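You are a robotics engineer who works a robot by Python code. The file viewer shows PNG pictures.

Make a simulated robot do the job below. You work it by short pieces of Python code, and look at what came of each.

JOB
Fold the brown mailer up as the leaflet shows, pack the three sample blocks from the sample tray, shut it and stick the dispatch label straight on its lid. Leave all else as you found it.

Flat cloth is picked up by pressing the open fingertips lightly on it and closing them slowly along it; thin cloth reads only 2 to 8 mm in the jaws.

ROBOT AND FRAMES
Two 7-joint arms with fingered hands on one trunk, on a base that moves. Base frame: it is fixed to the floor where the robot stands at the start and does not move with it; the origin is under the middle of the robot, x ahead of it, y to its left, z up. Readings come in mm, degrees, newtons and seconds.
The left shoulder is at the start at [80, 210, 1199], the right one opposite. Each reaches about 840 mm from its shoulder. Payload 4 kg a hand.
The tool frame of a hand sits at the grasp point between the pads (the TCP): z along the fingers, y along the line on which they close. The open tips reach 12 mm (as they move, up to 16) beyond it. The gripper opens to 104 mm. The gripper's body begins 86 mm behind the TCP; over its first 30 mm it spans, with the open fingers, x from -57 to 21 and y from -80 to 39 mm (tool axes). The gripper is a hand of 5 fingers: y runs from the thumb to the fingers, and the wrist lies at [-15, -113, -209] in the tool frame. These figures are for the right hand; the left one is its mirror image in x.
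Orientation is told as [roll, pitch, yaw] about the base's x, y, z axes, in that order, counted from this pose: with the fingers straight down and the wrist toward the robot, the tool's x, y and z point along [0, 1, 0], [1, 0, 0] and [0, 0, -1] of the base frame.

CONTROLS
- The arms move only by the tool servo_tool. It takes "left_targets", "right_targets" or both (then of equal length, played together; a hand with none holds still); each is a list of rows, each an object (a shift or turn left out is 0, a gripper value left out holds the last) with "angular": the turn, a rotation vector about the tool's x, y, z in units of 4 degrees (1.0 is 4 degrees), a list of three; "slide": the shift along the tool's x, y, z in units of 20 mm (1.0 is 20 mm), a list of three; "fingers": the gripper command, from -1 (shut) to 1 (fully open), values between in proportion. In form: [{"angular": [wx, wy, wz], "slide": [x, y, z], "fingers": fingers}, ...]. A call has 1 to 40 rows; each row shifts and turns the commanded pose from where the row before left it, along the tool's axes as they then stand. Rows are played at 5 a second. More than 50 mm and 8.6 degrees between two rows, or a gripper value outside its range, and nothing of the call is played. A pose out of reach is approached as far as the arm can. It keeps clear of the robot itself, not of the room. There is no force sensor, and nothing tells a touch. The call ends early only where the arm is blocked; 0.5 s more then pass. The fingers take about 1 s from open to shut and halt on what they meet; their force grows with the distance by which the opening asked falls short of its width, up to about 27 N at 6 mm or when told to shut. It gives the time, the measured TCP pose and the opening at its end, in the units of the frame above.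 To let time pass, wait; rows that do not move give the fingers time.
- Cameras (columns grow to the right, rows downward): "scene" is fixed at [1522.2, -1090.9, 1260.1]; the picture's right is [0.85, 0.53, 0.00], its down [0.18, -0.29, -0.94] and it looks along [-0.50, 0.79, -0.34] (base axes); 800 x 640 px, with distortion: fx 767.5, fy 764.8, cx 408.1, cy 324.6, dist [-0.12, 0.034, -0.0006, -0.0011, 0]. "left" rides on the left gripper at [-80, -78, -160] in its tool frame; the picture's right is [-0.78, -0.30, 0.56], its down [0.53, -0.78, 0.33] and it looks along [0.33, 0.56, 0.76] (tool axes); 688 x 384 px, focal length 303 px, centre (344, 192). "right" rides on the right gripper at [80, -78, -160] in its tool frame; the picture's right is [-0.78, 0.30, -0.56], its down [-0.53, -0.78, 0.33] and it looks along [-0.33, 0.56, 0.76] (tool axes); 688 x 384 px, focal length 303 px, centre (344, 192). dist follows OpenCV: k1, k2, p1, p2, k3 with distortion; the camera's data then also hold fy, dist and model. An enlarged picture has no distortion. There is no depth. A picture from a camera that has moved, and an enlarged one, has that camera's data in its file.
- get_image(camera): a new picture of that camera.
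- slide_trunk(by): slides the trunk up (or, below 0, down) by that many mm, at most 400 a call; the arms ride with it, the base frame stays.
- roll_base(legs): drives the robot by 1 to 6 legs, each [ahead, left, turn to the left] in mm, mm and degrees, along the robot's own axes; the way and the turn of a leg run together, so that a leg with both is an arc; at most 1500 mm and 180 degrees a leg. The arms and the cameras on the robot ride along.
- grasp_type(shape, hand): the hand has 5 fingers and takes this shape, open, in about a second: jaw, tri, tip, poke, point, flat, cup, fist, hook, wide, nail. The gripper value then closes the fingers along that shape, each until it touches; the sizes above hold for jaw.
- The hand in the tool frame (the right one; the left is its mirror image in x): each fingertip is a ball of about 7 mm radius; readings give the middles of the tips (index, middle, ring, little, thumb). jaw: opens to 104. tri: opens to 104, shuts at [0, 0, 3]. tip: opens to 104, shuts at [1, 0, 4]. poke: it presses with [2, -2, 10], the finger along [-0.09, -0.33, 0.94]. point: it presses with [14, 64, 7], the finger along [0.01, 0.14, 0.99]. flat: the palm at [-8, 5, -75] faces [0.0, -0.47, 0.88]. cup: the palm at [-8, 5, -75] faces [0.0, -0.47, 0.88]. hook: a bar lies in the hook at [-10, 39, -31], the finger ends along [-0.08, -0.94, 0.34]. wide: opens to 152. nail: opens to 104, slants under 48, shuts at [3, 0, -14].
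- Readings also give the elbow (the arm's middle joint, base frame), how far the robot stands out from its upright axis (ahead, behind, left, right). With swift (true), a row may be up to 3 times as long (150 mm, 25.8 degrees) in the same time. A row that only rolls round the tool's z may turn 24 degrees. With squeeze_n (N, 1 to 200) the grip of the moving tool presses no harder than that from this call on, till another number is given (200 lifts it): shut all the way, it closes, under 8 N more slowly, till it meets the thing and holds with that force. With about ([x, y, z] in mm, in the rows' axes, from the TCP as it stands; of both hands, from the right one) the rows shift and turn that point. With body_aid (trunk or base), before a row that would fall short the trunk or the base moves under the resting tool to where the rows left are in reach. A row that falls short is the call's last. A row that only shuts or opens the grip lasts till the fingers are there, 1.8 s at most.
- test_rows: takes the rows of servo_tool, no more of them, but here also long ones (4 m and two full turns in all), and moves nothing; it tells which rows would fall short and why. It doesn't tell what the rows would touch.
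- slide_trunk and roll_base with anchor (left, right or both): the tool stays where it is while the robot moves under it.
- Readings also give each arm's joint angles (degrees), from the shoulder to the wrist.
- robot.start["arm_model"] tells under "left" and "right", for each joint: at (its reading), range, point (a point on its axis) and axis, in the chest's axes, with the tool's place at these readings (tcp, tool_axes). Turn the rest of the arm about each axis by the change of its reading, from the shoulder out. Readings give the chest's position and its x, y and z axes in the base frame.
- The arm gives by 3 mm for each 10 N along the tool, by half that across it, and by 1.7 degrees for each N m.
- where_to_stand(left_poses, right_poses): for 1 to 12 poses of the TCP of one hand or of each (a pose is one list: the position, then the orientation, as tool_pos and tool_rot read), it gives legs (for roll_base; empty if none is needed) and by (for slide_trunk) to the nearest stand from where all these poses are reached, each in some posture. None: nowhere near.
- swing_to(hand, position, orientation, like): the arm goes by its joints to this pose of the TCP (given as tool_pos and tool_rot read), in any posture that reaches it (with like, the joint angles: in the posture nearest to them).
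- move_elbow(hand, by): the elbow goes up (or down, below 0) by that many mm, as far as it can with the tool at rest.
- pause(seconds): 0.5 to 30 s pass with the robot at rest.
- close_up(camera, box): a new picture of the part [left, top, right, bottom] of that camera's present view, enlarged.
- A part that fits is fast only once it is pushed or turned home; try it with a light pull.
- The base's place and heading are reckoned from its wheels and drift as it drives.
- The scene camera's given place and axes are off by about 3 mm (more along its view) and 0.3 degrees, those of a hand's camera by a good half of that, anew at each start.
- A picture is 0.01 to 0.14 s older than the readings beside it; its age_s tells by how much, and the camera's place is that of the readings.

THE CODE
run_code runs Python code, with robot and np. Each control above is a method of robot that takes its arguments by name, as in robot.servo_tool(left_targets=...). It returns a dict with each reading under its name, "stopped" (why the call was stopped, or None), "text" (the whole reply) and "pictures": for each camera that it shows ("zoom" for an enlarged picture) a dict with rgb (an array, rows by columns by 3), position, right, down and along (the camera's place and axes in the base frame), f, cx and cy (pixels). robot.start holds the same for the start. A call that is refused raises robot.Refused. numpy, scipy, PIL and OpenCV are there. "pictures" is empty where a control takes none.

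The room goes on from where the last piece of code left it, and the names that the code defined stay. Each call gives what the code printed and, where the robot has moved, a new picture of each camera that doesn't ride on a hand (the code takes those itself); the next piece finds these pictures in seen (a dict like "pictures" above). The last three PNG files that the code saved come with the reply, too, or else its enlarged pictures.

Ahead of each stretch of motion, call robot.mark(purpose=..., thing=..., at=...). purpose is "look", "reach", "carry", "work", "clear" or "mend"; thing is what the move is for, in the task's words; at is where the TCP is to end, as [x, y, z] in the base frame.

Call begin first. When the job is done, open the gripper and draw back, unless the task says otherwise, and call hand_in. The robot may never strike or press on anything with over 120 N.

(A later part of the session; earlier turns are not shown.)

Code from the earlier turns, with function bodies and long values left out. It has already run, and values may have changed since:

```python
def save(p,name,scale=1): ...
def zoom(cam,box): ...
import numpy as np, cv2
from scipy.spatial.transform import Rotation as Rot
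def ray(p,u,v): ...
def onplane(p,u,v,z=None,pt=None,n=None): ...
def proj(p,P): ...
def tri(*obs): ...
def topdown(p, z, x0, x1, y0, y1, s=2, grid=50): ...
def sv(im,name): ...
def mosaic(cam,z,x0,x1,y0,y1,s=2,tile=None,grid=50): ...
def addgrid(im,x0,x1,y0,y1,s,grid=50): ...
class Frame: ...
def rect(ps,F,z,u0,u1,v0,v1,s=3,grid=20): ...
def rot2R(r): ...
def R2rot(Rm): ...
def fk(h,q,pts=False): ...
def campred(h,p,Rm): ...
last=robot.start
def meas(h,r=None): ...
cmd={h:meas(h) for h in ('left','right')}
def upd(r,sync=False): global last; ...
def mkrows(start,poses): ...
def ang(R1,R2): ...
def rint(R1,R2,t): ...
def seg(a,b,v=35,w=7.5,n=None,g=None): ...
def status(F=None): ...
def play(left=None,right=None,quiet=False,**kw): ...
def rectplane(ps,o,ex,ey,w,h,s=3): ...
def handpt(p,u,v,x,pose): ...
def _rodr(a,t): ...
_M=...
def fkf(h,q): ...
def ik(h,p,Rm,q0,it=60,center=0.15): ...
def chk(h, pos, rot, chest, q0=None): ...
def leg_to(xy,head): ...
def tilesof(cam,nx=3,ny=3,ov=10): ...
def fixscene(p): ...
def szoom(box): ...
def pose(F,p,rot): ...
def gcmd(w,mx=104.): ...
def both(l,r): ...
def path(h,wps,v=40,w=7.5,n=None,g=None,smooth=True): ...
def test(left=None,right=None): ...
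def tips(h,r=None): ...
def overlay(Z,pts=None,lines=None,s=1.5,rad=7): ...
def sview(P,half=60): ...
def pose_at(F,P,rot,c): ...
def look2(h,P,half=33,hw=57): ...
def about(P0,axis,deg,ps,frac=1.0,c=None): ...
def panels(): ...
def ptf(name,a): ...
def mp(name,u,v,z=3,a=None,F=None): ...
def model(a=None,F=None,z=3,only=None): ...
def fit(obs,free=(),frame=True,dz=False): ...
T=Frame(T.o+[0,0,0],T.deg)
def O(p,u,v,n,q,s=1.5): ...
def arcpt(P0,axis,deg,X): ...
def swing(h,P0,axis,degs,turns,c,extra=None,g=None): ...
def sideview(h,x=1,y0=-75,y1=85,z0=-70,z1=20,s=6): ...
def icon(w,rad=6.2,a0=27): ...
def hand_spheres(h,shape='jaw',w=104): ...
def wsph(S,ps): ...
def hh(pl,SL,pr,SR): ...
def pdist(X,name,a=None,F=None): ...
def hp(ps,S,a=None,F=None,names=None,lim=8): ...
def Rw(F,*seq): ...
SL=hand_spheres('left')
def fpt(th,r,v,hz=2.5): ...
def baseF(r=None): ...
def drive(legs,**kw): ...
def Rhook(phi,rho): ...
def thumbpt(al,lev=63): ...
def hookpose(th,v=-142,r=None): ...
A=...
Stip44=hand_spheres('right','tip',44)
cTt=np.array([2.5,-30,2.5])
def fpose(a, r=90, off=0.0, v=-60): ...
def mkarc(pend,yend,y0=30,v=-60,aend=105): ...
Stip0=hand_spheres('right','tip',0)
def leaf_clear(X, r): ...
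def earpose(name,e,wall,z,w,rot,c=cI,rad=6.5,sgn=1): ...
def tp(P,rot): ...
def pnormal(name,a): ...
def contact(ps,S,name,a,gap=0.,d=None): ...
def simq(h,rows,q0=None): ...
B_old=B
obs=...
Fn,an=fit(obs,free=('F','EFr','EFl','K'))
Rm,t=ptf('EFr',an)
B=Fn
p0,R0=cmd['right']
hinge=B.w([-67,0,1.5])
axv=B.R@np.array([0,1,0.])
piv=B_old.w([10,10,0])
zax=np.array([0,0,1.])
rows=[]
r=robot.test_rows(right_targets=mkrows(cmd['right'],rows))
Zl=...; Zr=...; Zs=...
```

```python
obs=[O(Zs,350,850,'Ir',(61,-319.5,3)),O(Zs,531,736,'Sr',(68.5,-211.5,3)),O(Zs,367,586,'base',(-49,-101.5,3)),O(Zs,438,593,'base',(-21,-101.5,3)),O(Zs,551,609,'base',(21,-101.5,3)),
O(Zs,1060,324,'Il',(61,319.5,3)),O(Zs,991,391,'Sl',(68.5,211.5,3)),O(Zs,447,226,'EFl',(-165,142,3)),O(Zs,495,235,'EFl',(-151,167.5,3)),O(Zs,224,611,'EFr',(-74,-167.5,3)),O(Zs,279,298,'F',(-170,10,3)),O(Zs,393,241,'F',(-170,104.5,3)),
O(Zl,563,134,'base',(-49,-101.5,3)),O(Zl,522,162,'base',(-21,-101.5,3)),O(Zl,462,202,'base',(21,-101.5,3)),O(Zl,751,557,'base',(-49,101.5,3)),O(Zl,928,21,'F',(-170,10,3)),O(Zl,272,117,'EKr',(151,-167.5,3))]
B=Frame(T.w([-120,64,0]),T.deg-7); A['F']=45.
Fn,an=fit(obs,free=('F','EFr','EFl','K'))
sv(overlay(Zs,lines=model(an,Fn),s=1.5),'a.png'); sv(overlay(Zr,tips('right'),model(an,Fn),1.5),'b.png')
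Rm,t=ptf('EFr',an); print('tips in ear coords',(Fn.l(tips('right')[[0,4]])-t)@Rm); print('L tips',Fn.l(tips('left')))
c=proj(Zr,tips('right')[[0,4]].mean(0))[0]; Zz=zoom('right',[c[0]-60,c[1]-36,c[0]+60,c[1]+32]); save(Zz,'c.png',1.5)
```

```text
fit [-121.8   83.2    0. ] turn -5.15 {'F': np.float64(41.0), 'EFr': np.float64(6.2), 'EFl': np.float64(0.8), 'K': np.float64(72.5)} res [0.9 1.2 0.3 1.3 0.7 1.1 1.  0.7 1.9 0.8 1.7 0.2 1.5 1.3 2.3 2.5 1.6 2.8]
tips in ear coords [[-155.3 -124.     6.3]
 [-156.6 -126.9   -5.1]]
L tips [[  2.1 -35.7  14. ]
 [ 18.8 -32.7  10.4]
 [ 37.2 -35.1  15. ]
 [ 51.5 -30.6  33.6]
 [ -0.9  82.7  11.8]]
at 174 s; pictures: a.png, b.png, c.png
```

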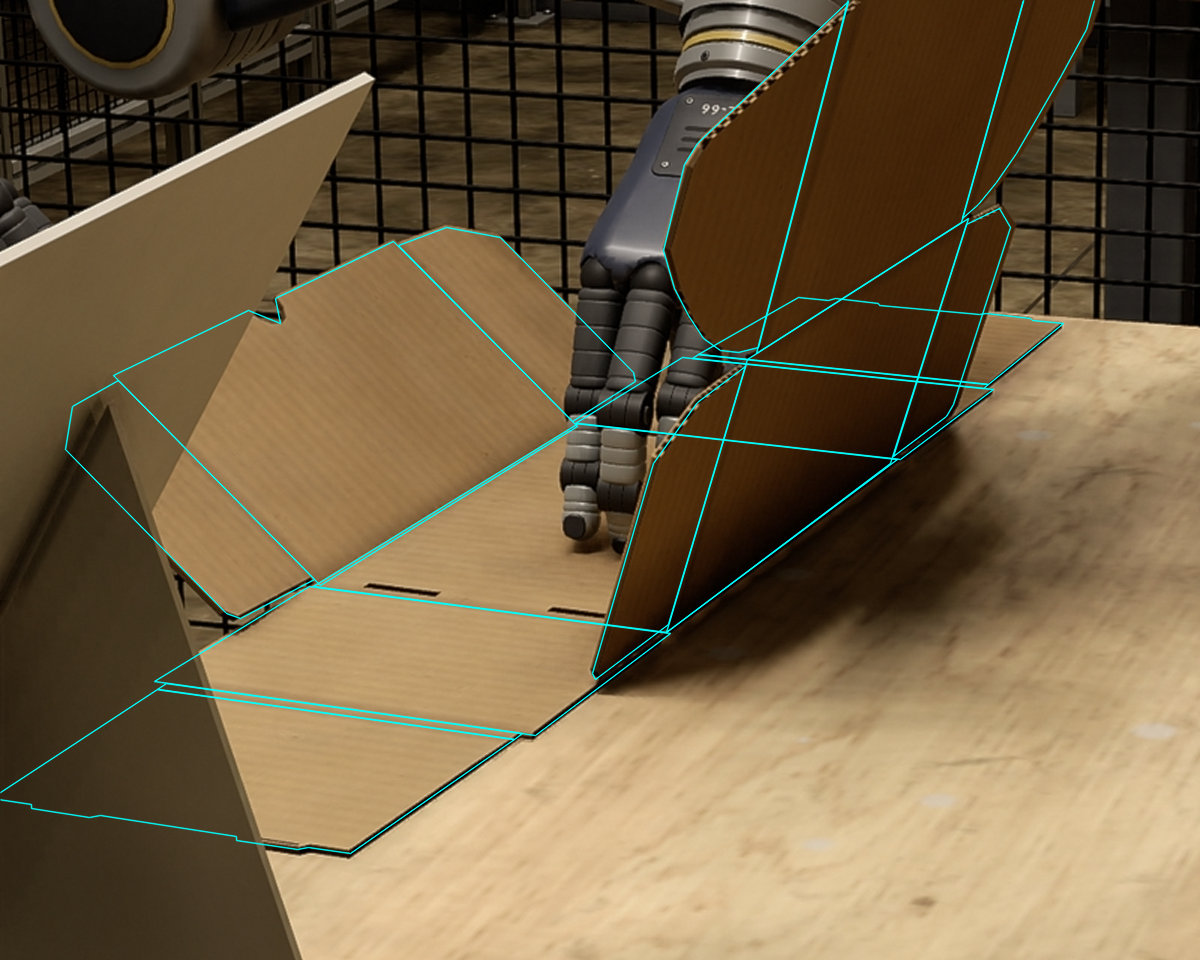

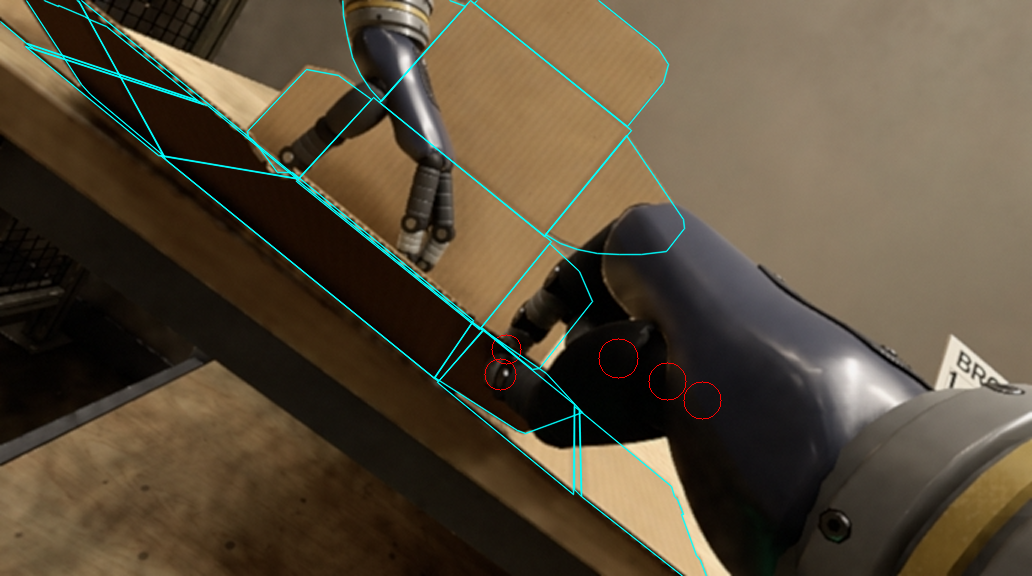

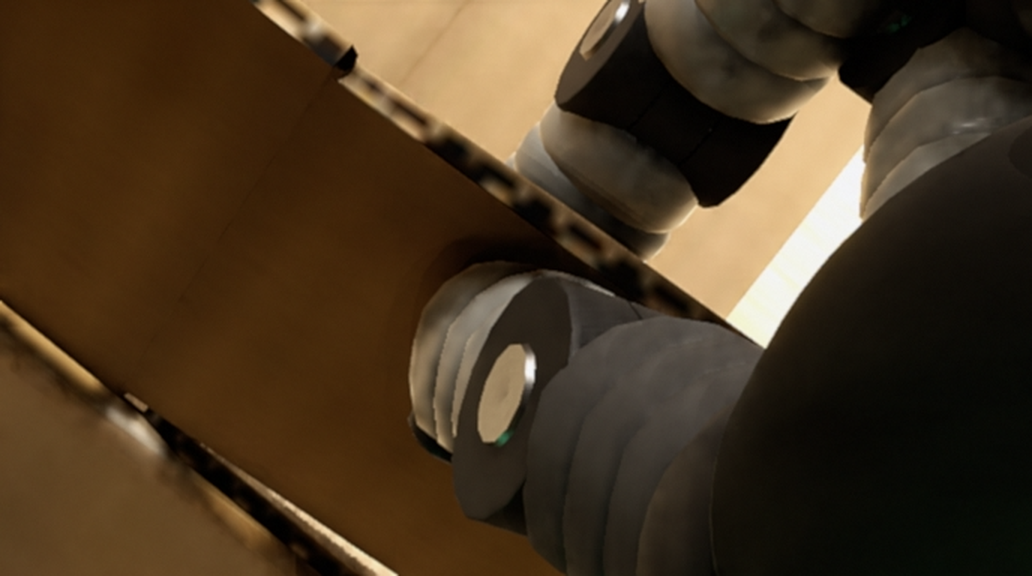

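```python
B=Fn; A.update({'F':48.,'K':75.,'EFr':0.,'EFl':0.})
print(B.l(cmd['right'][0]),R2rot(B.R.T@cmd['right'][1]))
def wallpose(a,r,v,pit,yaw,gap=0.):
    aa=np.radians(a); d=1.5+8.3+gap
    return pose_at(B,[-67-r*np.cos(aa)-d*np.sin(aa), v, 1.5+r*np.sin(aa)-d*np.cos(aa)],[0,pit,yaw],cTt)
arc=[]
for a in [43,47,53,60,68,76,84,92,99,105,109]:
    ps=wallpose(a,np.interp(a,[43,60,109],[88,86,83]),np.interp(a,[43,47,53,109],[-115,-102,-94,-90]),np.interp(a,[43,109],[-41,-17]),np.interp(a,[43,109],[22,24]))
    aa=dict(A); aa['F']=max(a,48); arc.append(ps+(gcmd(44),))
    print(a,B.l(ps[0]).round(),hp(ps,Stip44,aa),'L',hp(cmd['left'],SL,aa,names=['F','EFl','EFr'],lim=25),'hh %.0f'%hh(cmd['left'],SL,ps,Stip44)[0])
r=robot.test_rows(right_targets=mkrows(cmd['right'],arc)); print(r['text'][:300])
```

```text
[-136.7 -128.8   63.2] [ -0.  -42.   20.9]
43 [-118. -109.   76.] {'EFr': (6.9, [0, -30, 2])} L {} hh 112
47 [-113.  -96.   80.] {'F': (0.8, [0, -30, 2]), 'EFr': (0.8, [0, -30, 2])} L {} hh 100
53 [-105.  -88.   85.] {'F': (-0.8, [0, -30, 2]), 'EFr': (2.5, [0, -33, -6])} L {} hh 89
60 [-96. -87.  90.] {'F': (-0.8, [0, -30, 2]), 'EFr': (3.2, [0, -30, 2])} L {} hh 81
68 [-85. -86.  95.] {'F': (-0.9, [0, -30, 2]), 'EFr': (3.6, [0, -30, 2])} L {} hh 72
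76 [-73. -85.  98.] {'F': (-0.9, [0, -30, 2]), 'EFr': (4.0, [0, -30, 2])} L {} hh 64
84 [-61. -84. 100.] {'F': (-1.0, [0, -30, 2]), 'EFr': (4.4, [0, -30, 2])} L {} hh 56
92 [-48. -83. 100.] {'F': (-1.0, [0, -30, 2]), 'EFr': (4.9, [0, -30, 2])} L {} hh 49
99 [-38. -82.  99.] {'F': (-1.0, [0, -30, 2]), 'EFr': (5.3, [0, -30, 2])} L {} hh 44
105 [-29. -81.  96.] {'F': (-1.0, [0, -30, 2]), 'EFr': (5.7, [0, -30, 2])} L {'F': (23.8, [-5, -33, -88])} hh 41
109 [-23. -81.  94.] {'F': (-1.0, [0, -30, 2]), 'EFr': (6.0, [0, -30, 2])} L {'F': (16.9, [-5, -33, -88])} hh 38
right hand would fall short: row 8, 9, 10, 11 (row 8: joint 5 at its end (1 is at the shoulder); short by 5.0 mm and 1.0 degrees; another posture of the arm reaches the last pose; with body_aid the robot looks for a place from which the rows are in reach)
right fingertips at the last pose, as now be
at 174 s; pictures: scene
```

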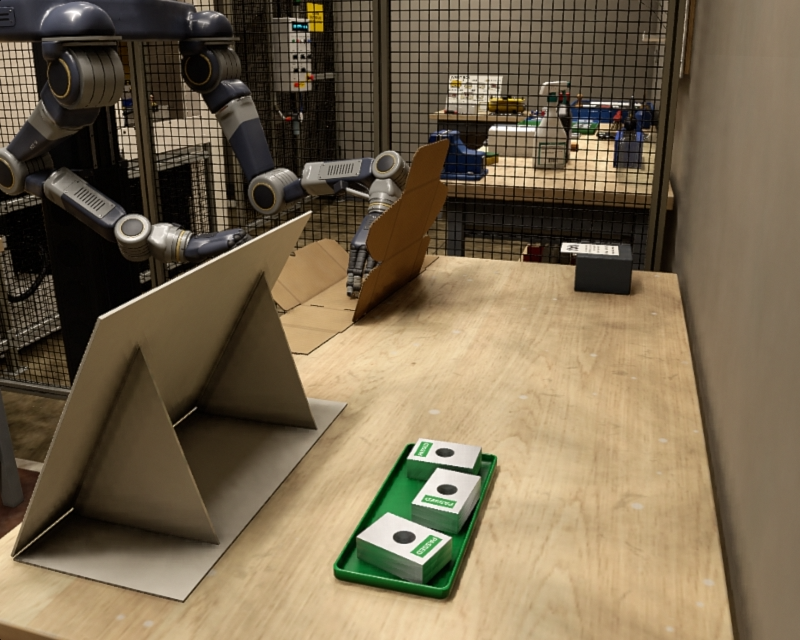

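```python
for pend,yend in [(-20,34),(-25,34),(-25,40)]:
    arc=[cmd['right']+(gcmd(44),)]
    for a in [39,46,53,60,68,76,84,92,99,105,109]:
        ps=wallpose(a,np.interp(a,[39,60,109],[88,86,83]),np.interp(a,[39,46,53,109],[-115,-102,-94,-88]),np.interp(a,[39,109],[-41,pend]),np.interp(a,[39,68,109],[24,yend-3,yend]))
        arc.append(ps+(None,))
    aa=dict(A); aa['F']=109; print(hp(ps,Stip44,aa),'hh %.0f'%hh(cmd['left'],SL,ps,Stip44)[0])
    r=robot.test_rows(right_targets=mkrows(cmd['right'],arc)); print(pend,yend,r['text'][:120])
    if 'every row' in r['text']: break
if 'every row' in r['text']:
    robot.mark(purpose='mend',thing='front wall of the mailer: fold up again',at=arc[-1][0].tolist())
    play(right=arc)
    Zl=robot.get_image(camera='left')['pictures']['left']; sv(overlay(Zl,tips('right'),model(aa),1.5),'b.png')
    Zs=sview(B.w([0,-40,60]),110); sv(overlay(Zs,lines=model(aa),s=1.5),'a.png')
```

```text
{'F': (-1.3, [0, -30, 2]), 'EFr': (7.7, [0, -30, 2])} hh 31
-20 34 right hand would fall short: row 10, 11, 12 (row 10: joint 1, 5 at its end (1 is at the shoulder); short by 13.0 mm and 
{'F': (-1.3, [0, -30, 2]), 'EFr': (7.7, [0, -30, 2])} hh 33
-25 34 every row is in reach
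right fingertips at the last pose, as now bent (base frame): [[660.0, 2.0, 898.0], [641.0, -31.0, 
left tcp [ 4.  24.  14.5] err [2.  0.6 3. ] aerr 1.6 w 98.8 jaw q [ -2.  31.  -8.  68.  42. -93. -76.] elb [-275.  167.  159.]
right tcp [-41.1 -78.2  99.2] err [-14.9  -2.7   1.1] aerr 2.8 w 44.4 tip q [-106.  -46.   54.  119.  164.   40. -121.] elb [-309. -479.  225.]
at 178 s; pictures: scene, b.png, a.png
```

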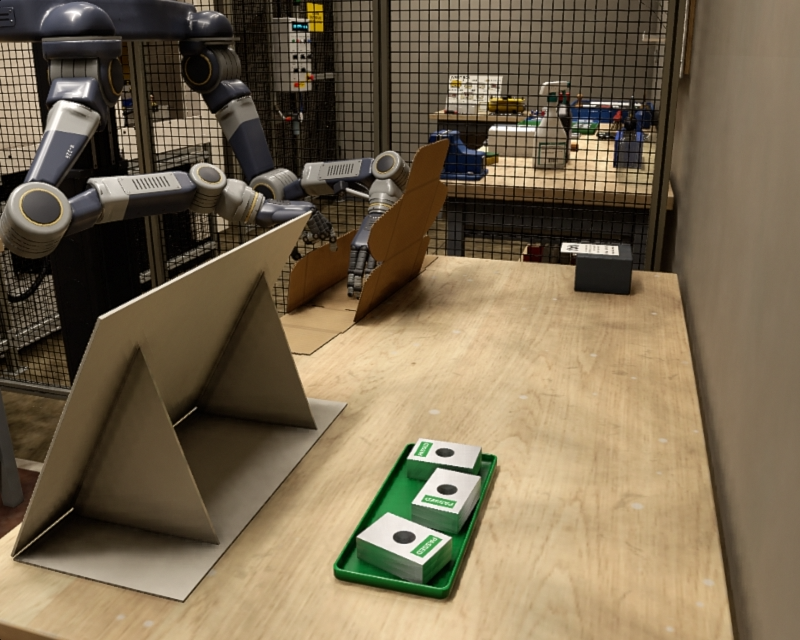

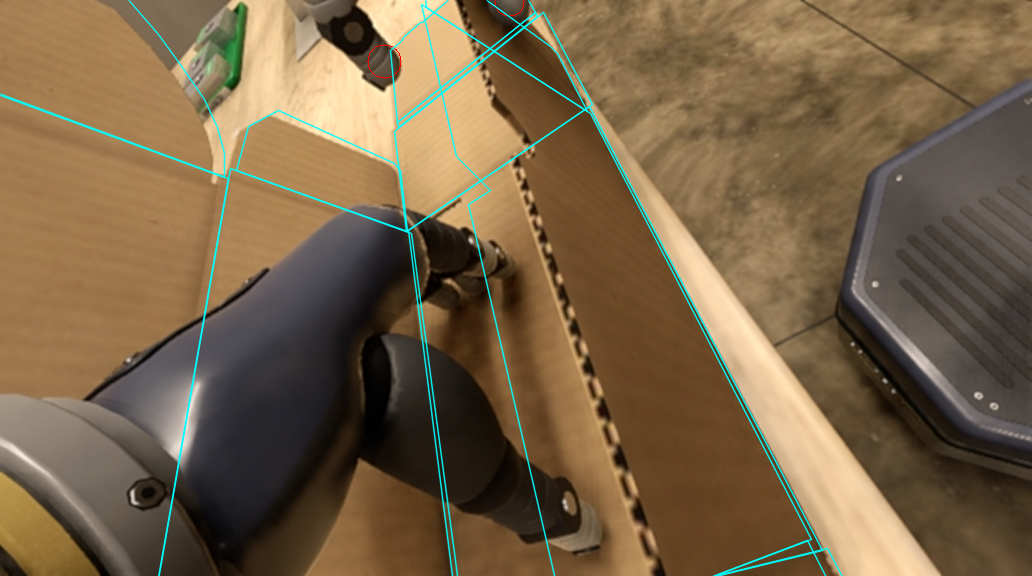

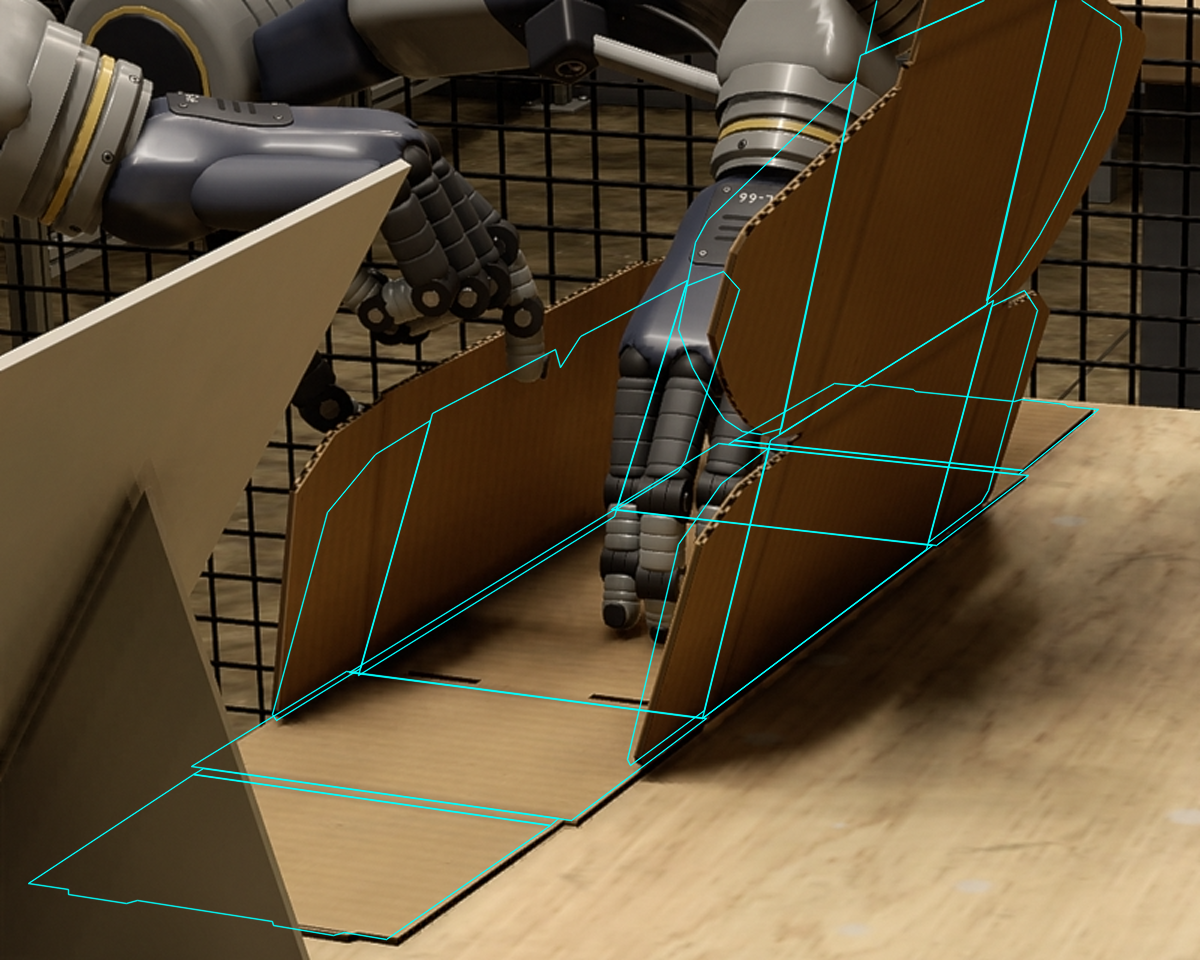

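```python
Zs2=sview(B.w([60,0,170]),130); sv(overlay(Zs2,lines=model(aa),s=1.5),'a.png')
def family(h,ps,n=24):
    ch=np.array(last['chest position']); Rc=np.array(last['chest axes']).T; sols=[]
    rs=np.random.RandomState(0); rng=_M[h]['rng']
    for k in range(n*3):
        q0=rng[:,0]+(rng[:,1]-rng[:,0])*rs.rand(7)
        q,e,ea,P=ik(h,Rc.T@(ps[0]-ch),Rc.T@ps[1],q0,it=40,center=0.0)
        if e<1 and ea<0.5: sols.append((q,T.l(ch+Rc@P[3])))
    sols.sort(key=lambda s:(s[0][5]>0,s[0][1]>0,s[1][1]))
    return sols
for q,e in family('right',cmd['right']): print(q.round(),e.round())
```

```text
[-106.  -40.   62.  116.    0.  -40.   40.] [-485. -340.  201.]
[-76. -17.  52. 116.  14. -43.   0.] [-561. -238.  143.]
[-71. -16.  48. 116.  14. -44.  -3.] [-566. -228.  140.]
[-52. -12.  34. 116.  17. -45. -11.] [-577. -198.  135.]
[-46. -11.  28. 116.  17. -46. -13.] [-580. -191.  135.]
[-44. -11.  26. 116.  17. -46. -13.] [-581. -188.  134.]
[-34. -10.  18. 116.  18. -46. -16.] [-584. -178.  134.]
[-16.  -9.   2. 116.  19. -47. -20.] [-588. -162.  133.]
[-14.  -9.   1. 116.  19. -47. -20.] [-588. -161.  133.]
[ 16. -11. -25. 116.  20. -49. -27.] [-594. -133.  134.]
[ 21. -11. -30. 116.  20. -49. -28.] [-595. -127.  135.]
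[ 27. -12. -35. 116.  20. -50. -30.] [-596. -119.  136.]
[ 36. -13. -42. 116.  21. -51. -33.] [-597. -106.  137.]
[ 54. -19. -55. 116.  21. -54. -42.] [-599.  -65.  146.]
[ 61. -23. -58. 116.  22. -55. -47.] [-598.  -41.  154.]
[ 65. -26. -60. 116.  22. -56. -51.] [-596.  -26.  160.]
[ 88. -51. -60. 116.  18. -67. -82.] [-548.   95.  246.]
[  99.  -66.  -55.  116.   14.  -71. -100.] [-495.  134.  314.]
[  99.  -66.  -55.  116.   14.  -71. -100.] [-495.  134.  315.]
[  58.   62. -123.  116.  -13.  -43.   79.] [-391. -381.  294.]
[  55.   66. -125.  116.  -15.  -44.   85.] [-374. -381.  313.]
[  50.   72. -128.  116.  -18.  -46.   96.] [-346. -375.  345.]
[  42.   81. -133.  116.  -20.  -50.  110.] [-309. -354.  392.]
[  41.   81. -134.  116.  -20.  -50.  111.] [-307. -353.  394.]
[  77.   36. -118.  116.    2.  -40.   34.] [-498. -328.  189.]
[  25.   95. -147.  116.  -21.  -58.  136.] [-256. -278.  471.]
[  24.   95. -147.  116.  -21.  -58.  136.] [-256. -278.  471.]
[-107.   33.  118.  116.   21.  -59.  -60.] [-588.   15.  180.]
[-105.   35.  118.  116.   21.  -60.  -62.] [-585.   25.  185.]
[ -51.   95.  147.  116.   -1.  -76. -142.] [-345.   95.  471.]
[ -77.   71.  128.  116.   12.  -73. -106.] [-472.  140.  341.]
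[ -43.  -11.   26.  116. -163.   46.  167.] [-581. -187.  134.]
[  26.   94. -146.  116.  158.   58.  -46.] [-259. -286.  465.]
[  25.   95. -147.  116.  158.   58.  -44.] [-256. -278.  471.]
at 178 s; pictures: a.png
```

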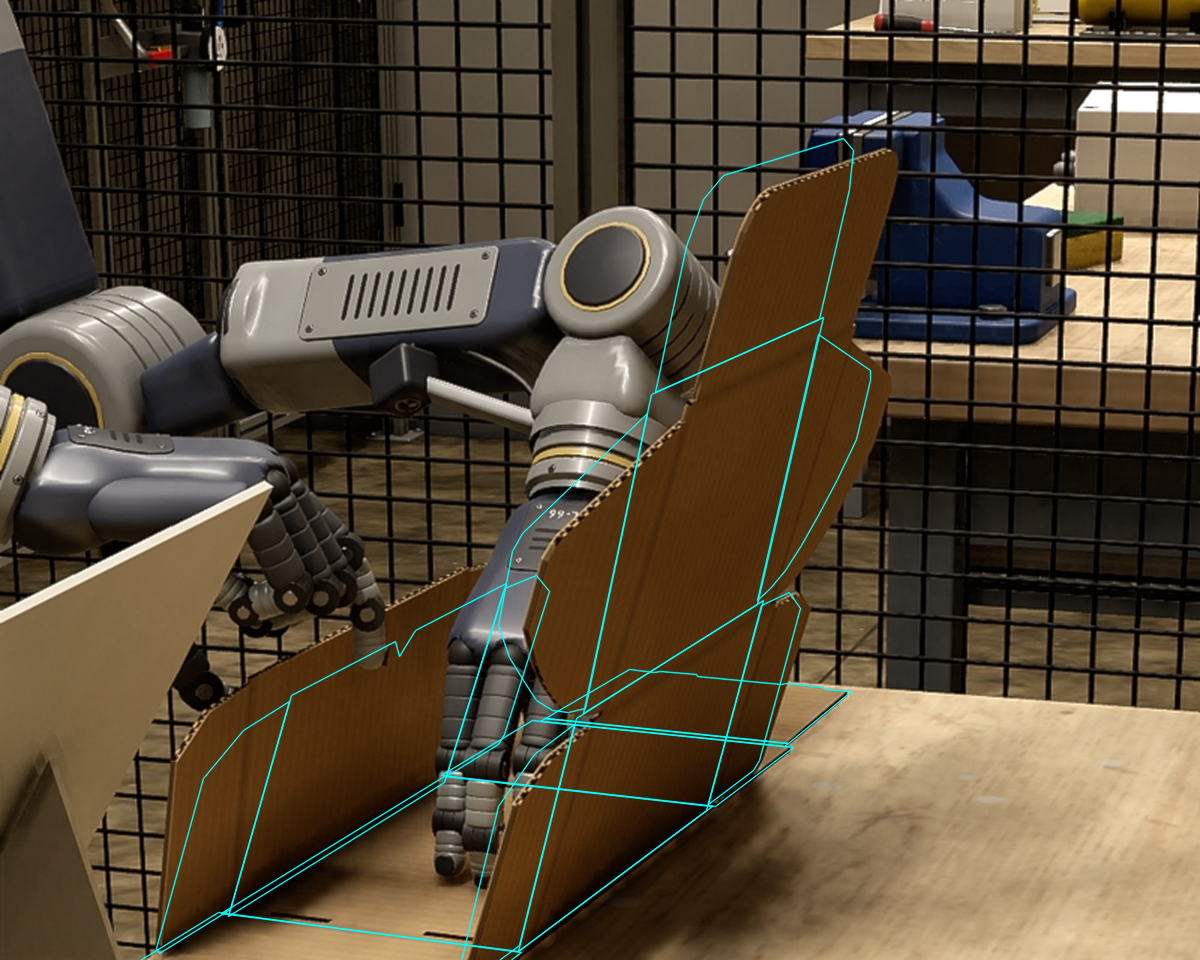

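```python
A['K']=71.5
robot.mark(purpose='work',thing='front wall of the mailer: fold past upright',at=cmd['right'][0].tolist())
play(right=[cmd['right']+(gcmd(16),)])
print(B.l(tips('right')))
aa=dict(A); aa['F']=106
Zl=robot.get_image(camera='left')['pictures']['left']; sv(overlay(Zl,tips('right'),model(aa),1.5),'b.png')
Zs=sview(B.w([0,-40,60]),110); sv(overlay(Zs,lines=model(aa),s=1.5),'a.png')
```

```text
left tcp [ 4.4 22.5 15.6] err [ 2.4 -0.9  4.1] aerr 1.5 w 98.8 jaw q [ -2.  31.  -8.  68.  42. -93. -76.] elb [-275.  167.  159.]
right tcp [-40.8 -78.1  98.9] err [-14.7  -2.7   0.8] aerr 2.9 w 20.6 tip q [-106.  -46.   54.  119.  164.   40. -121.] elb [-308. -476.  227.]
[[ -34.2  -71.2  101.5]
 [ -59.8  -98.8  141.5]
 [ -55.5 -116.7  147.8]
 [ -51.9 -128.5  153. ]
 [ -53.6  -85.3   89.4]]
at 181 s; pictures: scene, b.png, a.png
```

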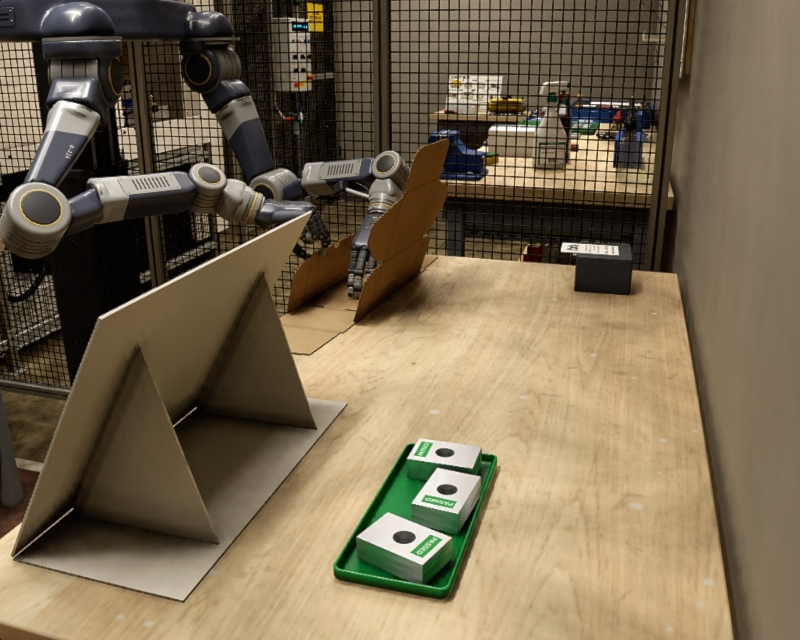

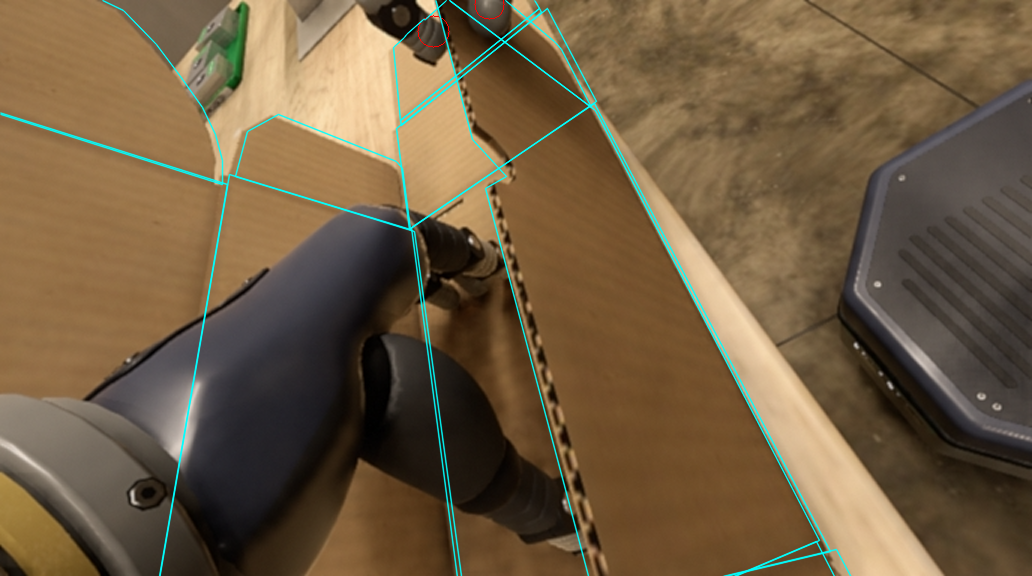

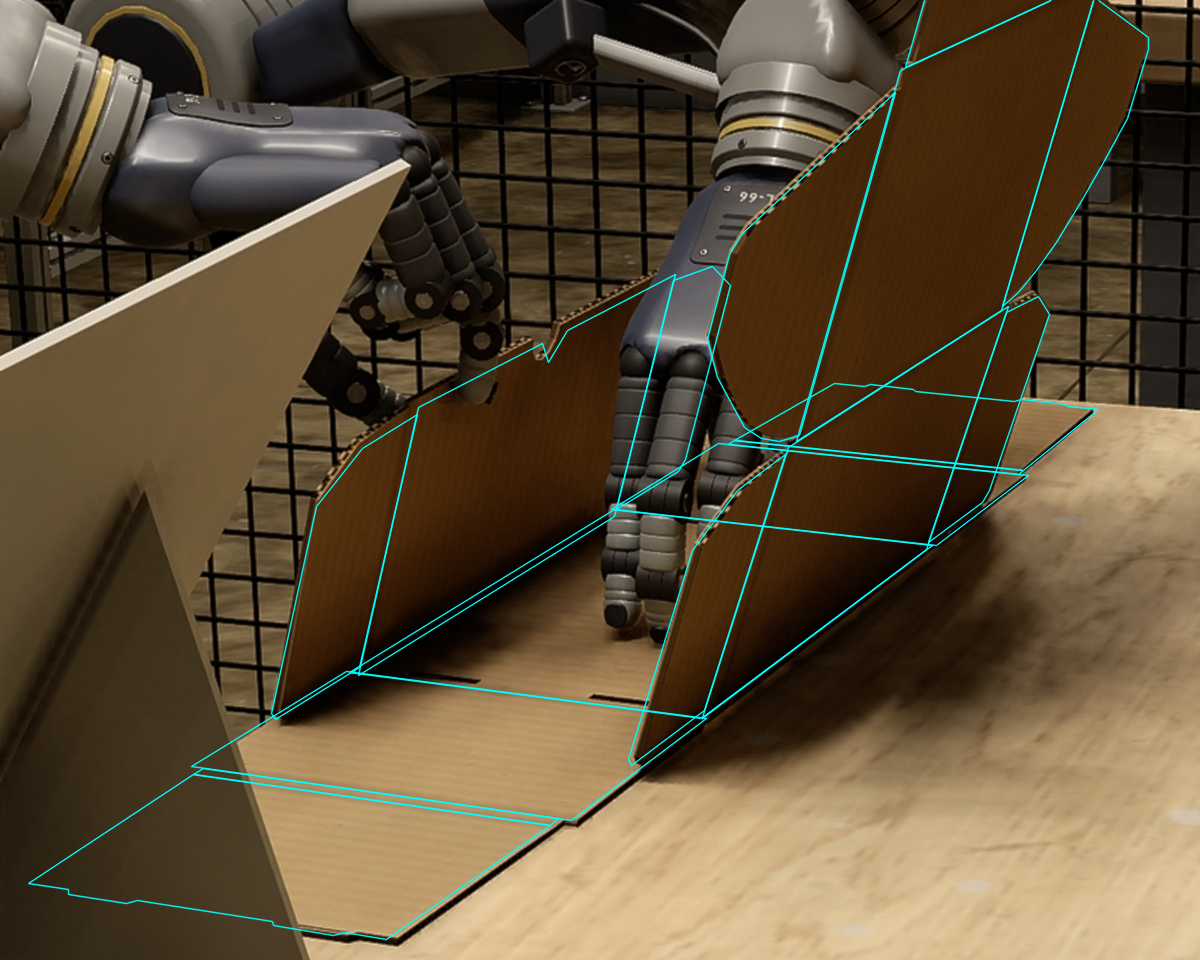

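```python
import re,json
def aim(h):
    r=robot.test_rows(**{h+'_targets':[{'slide':[0,0,0],'angular':[0,0,0]}]}); P=np.array(json.loads(re.search(r'\(base frame\): (\[\[.*?\]\])',r['text']).group(1)))
    return r,P
r,P=aim('right'); print(r['text'][:300]); print(B.l(P)-B.l(tips('right')))
print(last['text'][:700])
```

```text
every row is in reach
right fingertips at the last pose, as now bent (base frame): [[645.0, -2.0, 900.0], [625.0, -35.0, 940.0], [633.0, -52.0, 946.0], [638.0, -62.0, 950.0], [629.0, -20.0, 887.0]]
[[ 0.2  1.9  0.5]
 [-0.5  1.3  0.5]
 [-0.5  0.9  0.2]
 [-1.3  1.8 -1. ]
 [ 0.3  1.7 -0.4]]
time: 180.5
left_tool_pos: [663.8, 95.8, 813.6]
left_tool_rot: [-2.2, -0.7, -73.5]
left_grip_width: 98.8
left_shape: jaw
left_fingertips: [[-6.4, 57.9, 2.3], [11.2, 60.6, 4.4], [28.6, 60.0, -0.2], [42.4, 56.9, -19.4], [-0.5, -60.4, 2.2]]
left_joint angles: [-1.9, 31.2, -8.4, 67.6, 42.0, -92.6, -76.1]
left_elbow: [360.8, 180.5, 957.3]
right_tool_pos: [640.1, -12.0, 896.9]
right_tool_rot: [-0.5, -27.7, 45.1]
right_grip_width: 20.6
right_shape: tip
right_fingertips: [[2.1, 9.5, 2.0], [-7.3, -4.3, -50.3], [-24.7, -6.9, -58.6], [-36.6, -7.5, -64.7], [1.0, -17.4, 1.6]]
right_joint angles: [-106.3, -45.8, 53.9, 119.0, 164.2, 40.1, -121.1]
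right_elbow: [460.4, -455.8, 1024.8]
right joints allow a tu
at 181 s; pictures: scene
```

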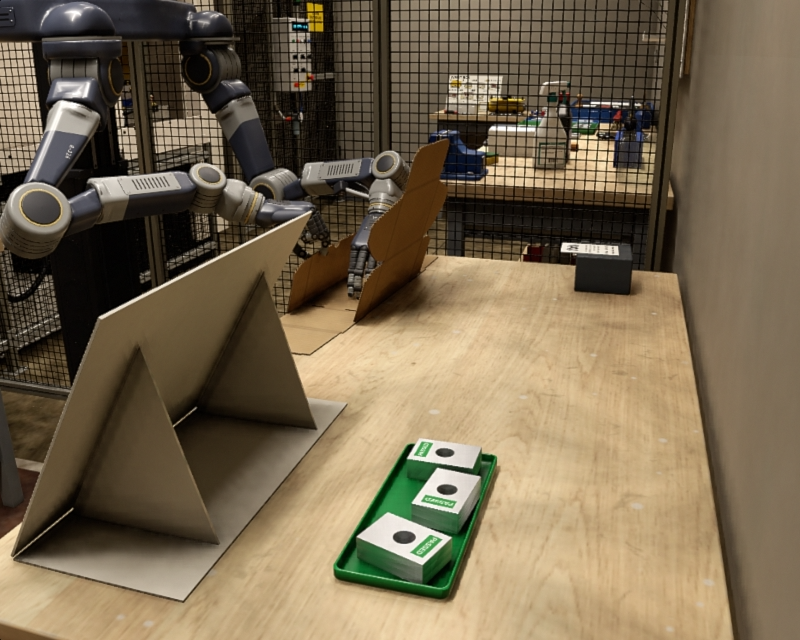

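```python
p,Rm=meas('right'); cmd['right']=(p+B.R@[0,1.5,0.3],Rm)
_play=play
def play(left=None,right=None,quiet=False,**kw):
    r=_play(left,right,quiet,**kw)
    for h,x in (('left',left),('right',right)):
        if x and np.linalg.norm(meas(h)[0]-cmd[h][0])>7:
            rr,P=aim(h); d=(P-tips(h)).mean(0); print('!!',h,'far from aim; robot aim - meas',B.R.T@d, r['text'][-300:])
    return r
rel=[tp([-84,-94,86],[0,-33,31]),tp([-106,-98,84],[0,-37,29]),tp([-122,-106,100],[0,-39,27]),tp([-146,-130,112],[0,-41,25])]
rows=path('right',rel,v=18,g=gcmd(44))
for F_ in (78,65):
    a=dict(A); a['F']=F_; print([hp(r[:2],Stip44,a) for r in rows])
r=robot.test_rows(right_targets=mkrows(cmd['right'],rows)); print(r['text'][:200])
if 'every row' in r['text']:
    robot.mark(purpose='clear',thing='front wall of the mailer',at=rows[-1][0].tolist())
    play(right=rows)
    A['F']=75.
    Zl=robot.get_image(camera='left')['pictures']['left']; sv(overlay(Zl,tips('right'),model(),1.5),'b.png')
    Zs=sview(B.w([0,-40,60]),110); sv(overlay(Zs,lines=model(),s=1.5),'a.png')
```

```text
[{'F': (-9.7, [1, -35, -15]), 'EFr': (-5.7, [1, -35, -15])}, {'F': (-4.6, [0, -30, 2]), 'EFr': (-0.4, [0, -30, 2])}, {}, {}, {}, {}, {}]
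[{}, {'F': (-3.3, [1, -35, -15]), 'EFr': (-3.2, [1, -35, -15])}, {'F': (-8.3, [0, -30, 2]), 'EFr': (-7.0, [0, -33, -6])}, {'F': (-5.3, [0, -30, 2]), 'EFr': (-3.9, [0, -30, 2])}, {}, {}, {}]
every row is in reach
right fingertips at the last pose, as now bent (base frame): [[571.0, -67.0, 936.0], [541.0, -102.0, 967.0], [545.0, -121.0, 971.0], [548.0, -132.0, 974.0], [556.0, -80.0, 919.0]
left tcp [ 4.6 21.2 15.6] err [ 2.7 -2.2  4.1] aerr 1.6 w 98.6 jaw q [ -2.  31.  -8.  67.  42. -93. -76.] elb [-274.  167.  159.]
right tcp [-128.2 -125.4  134. ] err [-2.3 -2.   0.4] aerr 0.3 w 43.0 tip q [-64. -52.  11. 130. 103.  35. -87.] elb [-469. -494.  256.]
at 183 s; pictures: scene, b.png, a.png
```

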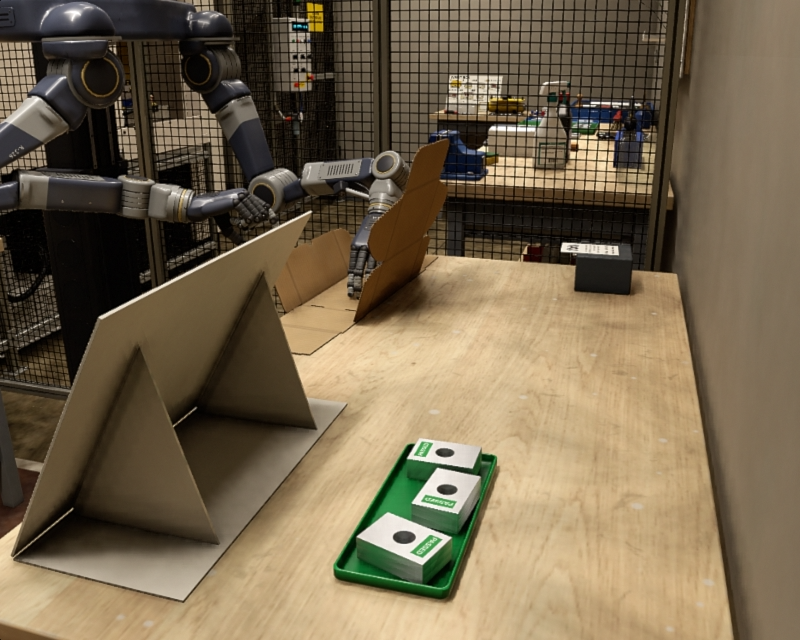

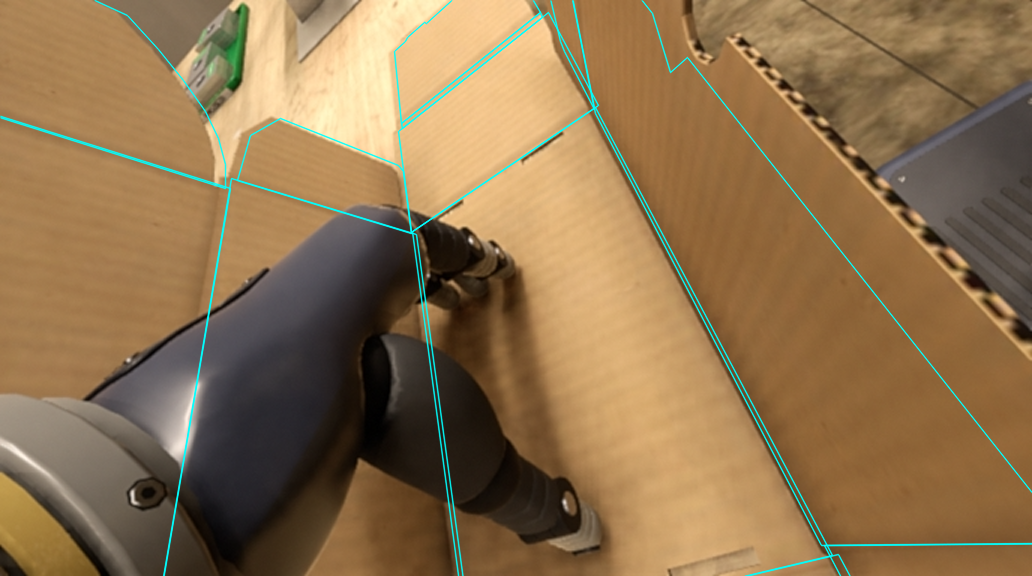

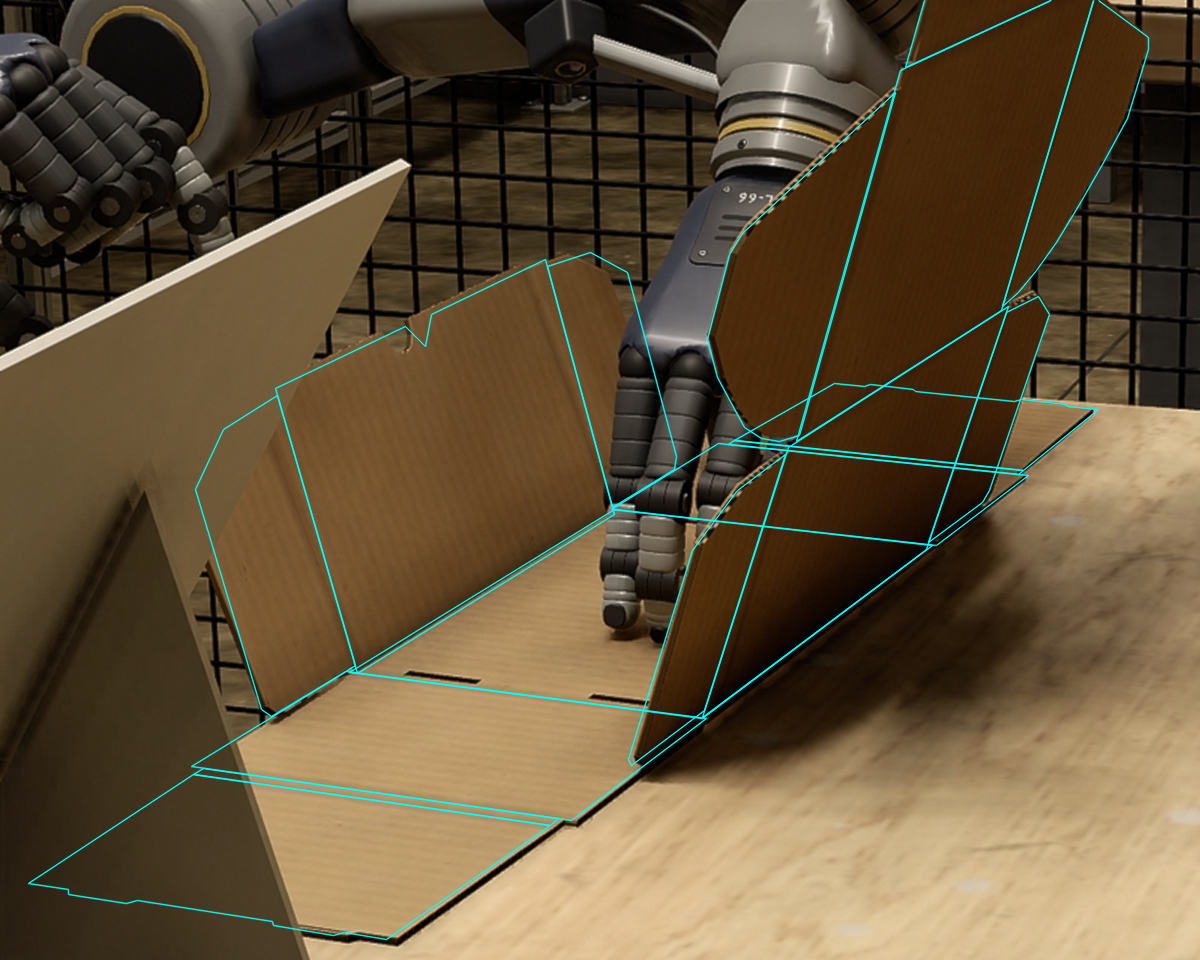

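```python
obs=[O(Zs,396,939,'Ir',(61,-319.5,3)),O(Zs,576,820,'Sr',(68.5,-211.5,3)),O(Zs,409,673,'base',(-49,-101.5,3)),O(Zs,479,681,'base',(-21,-101.5,3)),O(Zs,592,696,'base',(21,-101.5,3)),
O(Zs,1094,410,'Il',(61,319.5,3)),O(Zs,1027,477,'Sl',(68.5,211.5,3)),O(Zs,411,318,'F',(-170,10,3)),O(Zs,580,255,'EFl',(-165,142,3)),O(Zs,1037,293,'EKl',(165,142,0)),O(Zs,697,548,'EKr',(151,-167.5,0)),
O(Zl,563,132,'base',(-49,-101.5,3)),O(Zl,522,162,'base',(-21,-101.5,3)),O(Zl,462,202,'base',(21,-101.5,3)),O(Zl,754,556,'base',(-49,101.5,3)),O(Zl,728,38,'F',(-170,10,3)),O(Zl,272,117,'EKr',(151,-167.5,3))]
Fn,an=fit(obs,free=('F','K'))
B=Fn; A.update(F=an['F'],K=an['K'])
fe=[]; w0=A['F']
for e,wall,yaw,gap in [(0,w0,24,10),(0,w0+1,24,0),(10,w0+8,28,0),(25,w0+12,33,0),(45,w0+11,41,0),(65,w0+8,49,0),(87,w0+5,57,0),(110,w0+3,64,0)]:
    ps,a=earpose('EFr',e,wall,46,45,[0,-42,yaw]); ps=contact(ps,Stip0,'EFr',a,gap); fe.append(ps); print(e,B.l(ps[0]).round(),hp(ps,Stip0,a))
r2=path('right',[(B.w([-162,-150,112]),fe[0][1]),(B.w([-162,-156,70]),fe[0][1]),(fe[0][0]+B.R@[-16,-2,8],fe[0][1]),fe[0]],v=30,g=-1)
for r in r2: print(B.l(r[0]).round(),hp(r[:2],Stip44,lim=15),hp(r[:2],Stip0,lim=15))
r3=[f+(None,) for f in fe[1:]]
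r=robot.test_rows(right_targets=mkrows(cmd['right'],r2+r3)); print(r['text'][:300])
```

```text
fit [-120.    82.8    0. ] turn -4.78 {'F': np.float64(70.1), 'K': np.float64(73.8)} res [0.6 1.3 0.3 1.1 0.4 1.5 1.2 1.  2.9 0.8 1.1 2.2 1.3 2.8 2.4 2.1 3.6]
0 [-122. -153.   30.] {}
0 [-111. -153.   35.] {'EFr': (-0.0, [-9, 32, -29])}
10 [ -93. -156.   42.] {'EFr': (0.0, [-9, 32, -29])}
25 [ -72. -156.   46.] {'EFr': (-0.0, [-9, 32, -29])}
45 [ -56. -150.   48.] {'EFr': (-0.0, [4, 20, -10])}
65 [ -46. -141.   51.] {'EFr': (0.0, [4, 20, -10])}
87 [ -39. -125.   55.] {'EFr': (0.0, [4, 20, -10])}
110 [ -39. -105.   56.] {'EFr': (-0.0, [4, 20, -10])}
[-149. -139.  120.] {} {}
[-162. -152.  101.] {} {}
[-162. -156.   72.] {} {}
[-145. -156.   48.] {} {}
[-122. -153.   30.] {'EFr': (8.1, [1, 29, 3])} {'EFr': (10.0, [-9, 32, -29])}
every row is in reach
right fingertips at the last pose, as now bent (base frame): [[655.0, -15.0, 871.0], [649.0, -74.0, 887.0], [663.0, -86.0, 891.0], [674.0, -93.0, 895.0], [645.0, -58.0, 832.0]]
at 183 s; pictures: scene
```

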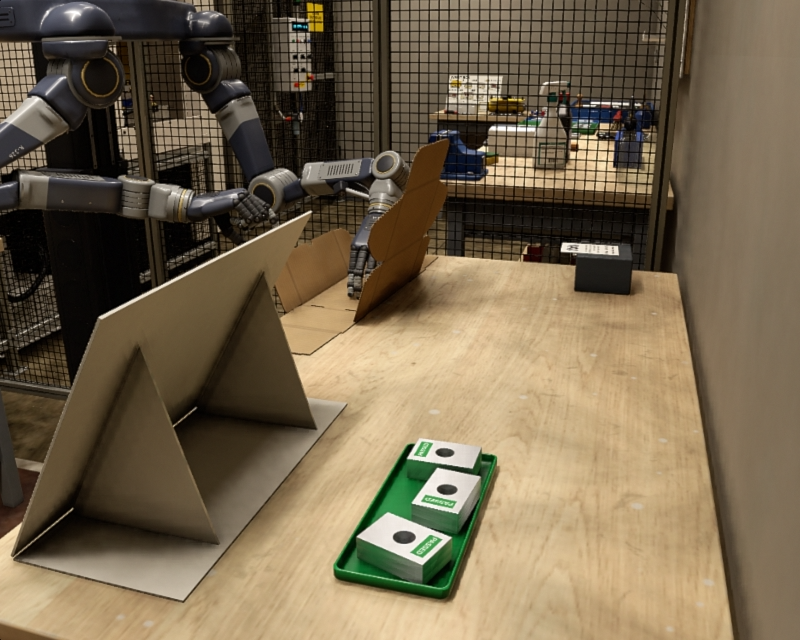

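```python
robot.mark(purpose='reach',thing='right front corner ear of the mailer',at=fe[0][0].tolist())
play(right=r2); print(last['right_fingertips'])
if last['right_grip_width']<4 and np.linalg.norm(meas('right')[0]-cmd['right'][0])<5:
    robot.mark(purpose='work',thing='right front corner ear: fold in',at=fe[-1][0].tolist())
    play(right=r3)
a=dict(A); a['EFr']=110; a['F']=73
Zl=robot.get_image(camera='left')['pictures']['left']; sv(overlay(Zl,tips('right'),model(a),1.5),'b.png')
Zs=sview(B.w([0,-40,60]),110); sv(overlay(Zs,lines=model(a),s=1.5),'a.png')
Zr=robot.get_image(camera='right')['pictures']['right']; sv(overlay(Zr,tips('right'),model(a),1.5),'c.png')
```

```text
left tcp [ 3.1 21.5 15.7] err [ 2.8 -2.1  4.2] aerr 1.6 w 98.6 jaw q [ -2.  31.  -8.  68.  42. -93. -76.] elb [-275.  169.  159.]
right tcp [-121.6 -152.6   27.6] err [ 0.3  0.8 -2.7] aerr 0.4 w 0.1 tip q [-70. -50.  12. 107.  78.  39. -53.] elb [-449. -491.  246.]
[[2.3, 3.4, 4.1], [-6.9, -3.9, -47.8], [-24.6, -6.8, -55.6], [-36.5, -7.5, -61.8], [0.4, -10.6, 3.1]]
left tcp [ 2.9 21.5 15.8] err [ 2.6 -2.1  4.3] aerr 1.7 w 97.6 jaw q [ -2.  31.  -8.  68.  42. -93. -76.] elb [-275.  168.  157.]
right tcp [ -39.9 -106.4   57.4] err [-0.9 -1.   1. ] aerr 0.2 w 0.1 tip q [-107.  -59.   51.   92.    9.   26.   36.] elb [-298. -513.  284.]
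at 188 s; pictures: scene, b.png, a.png, c.png
```

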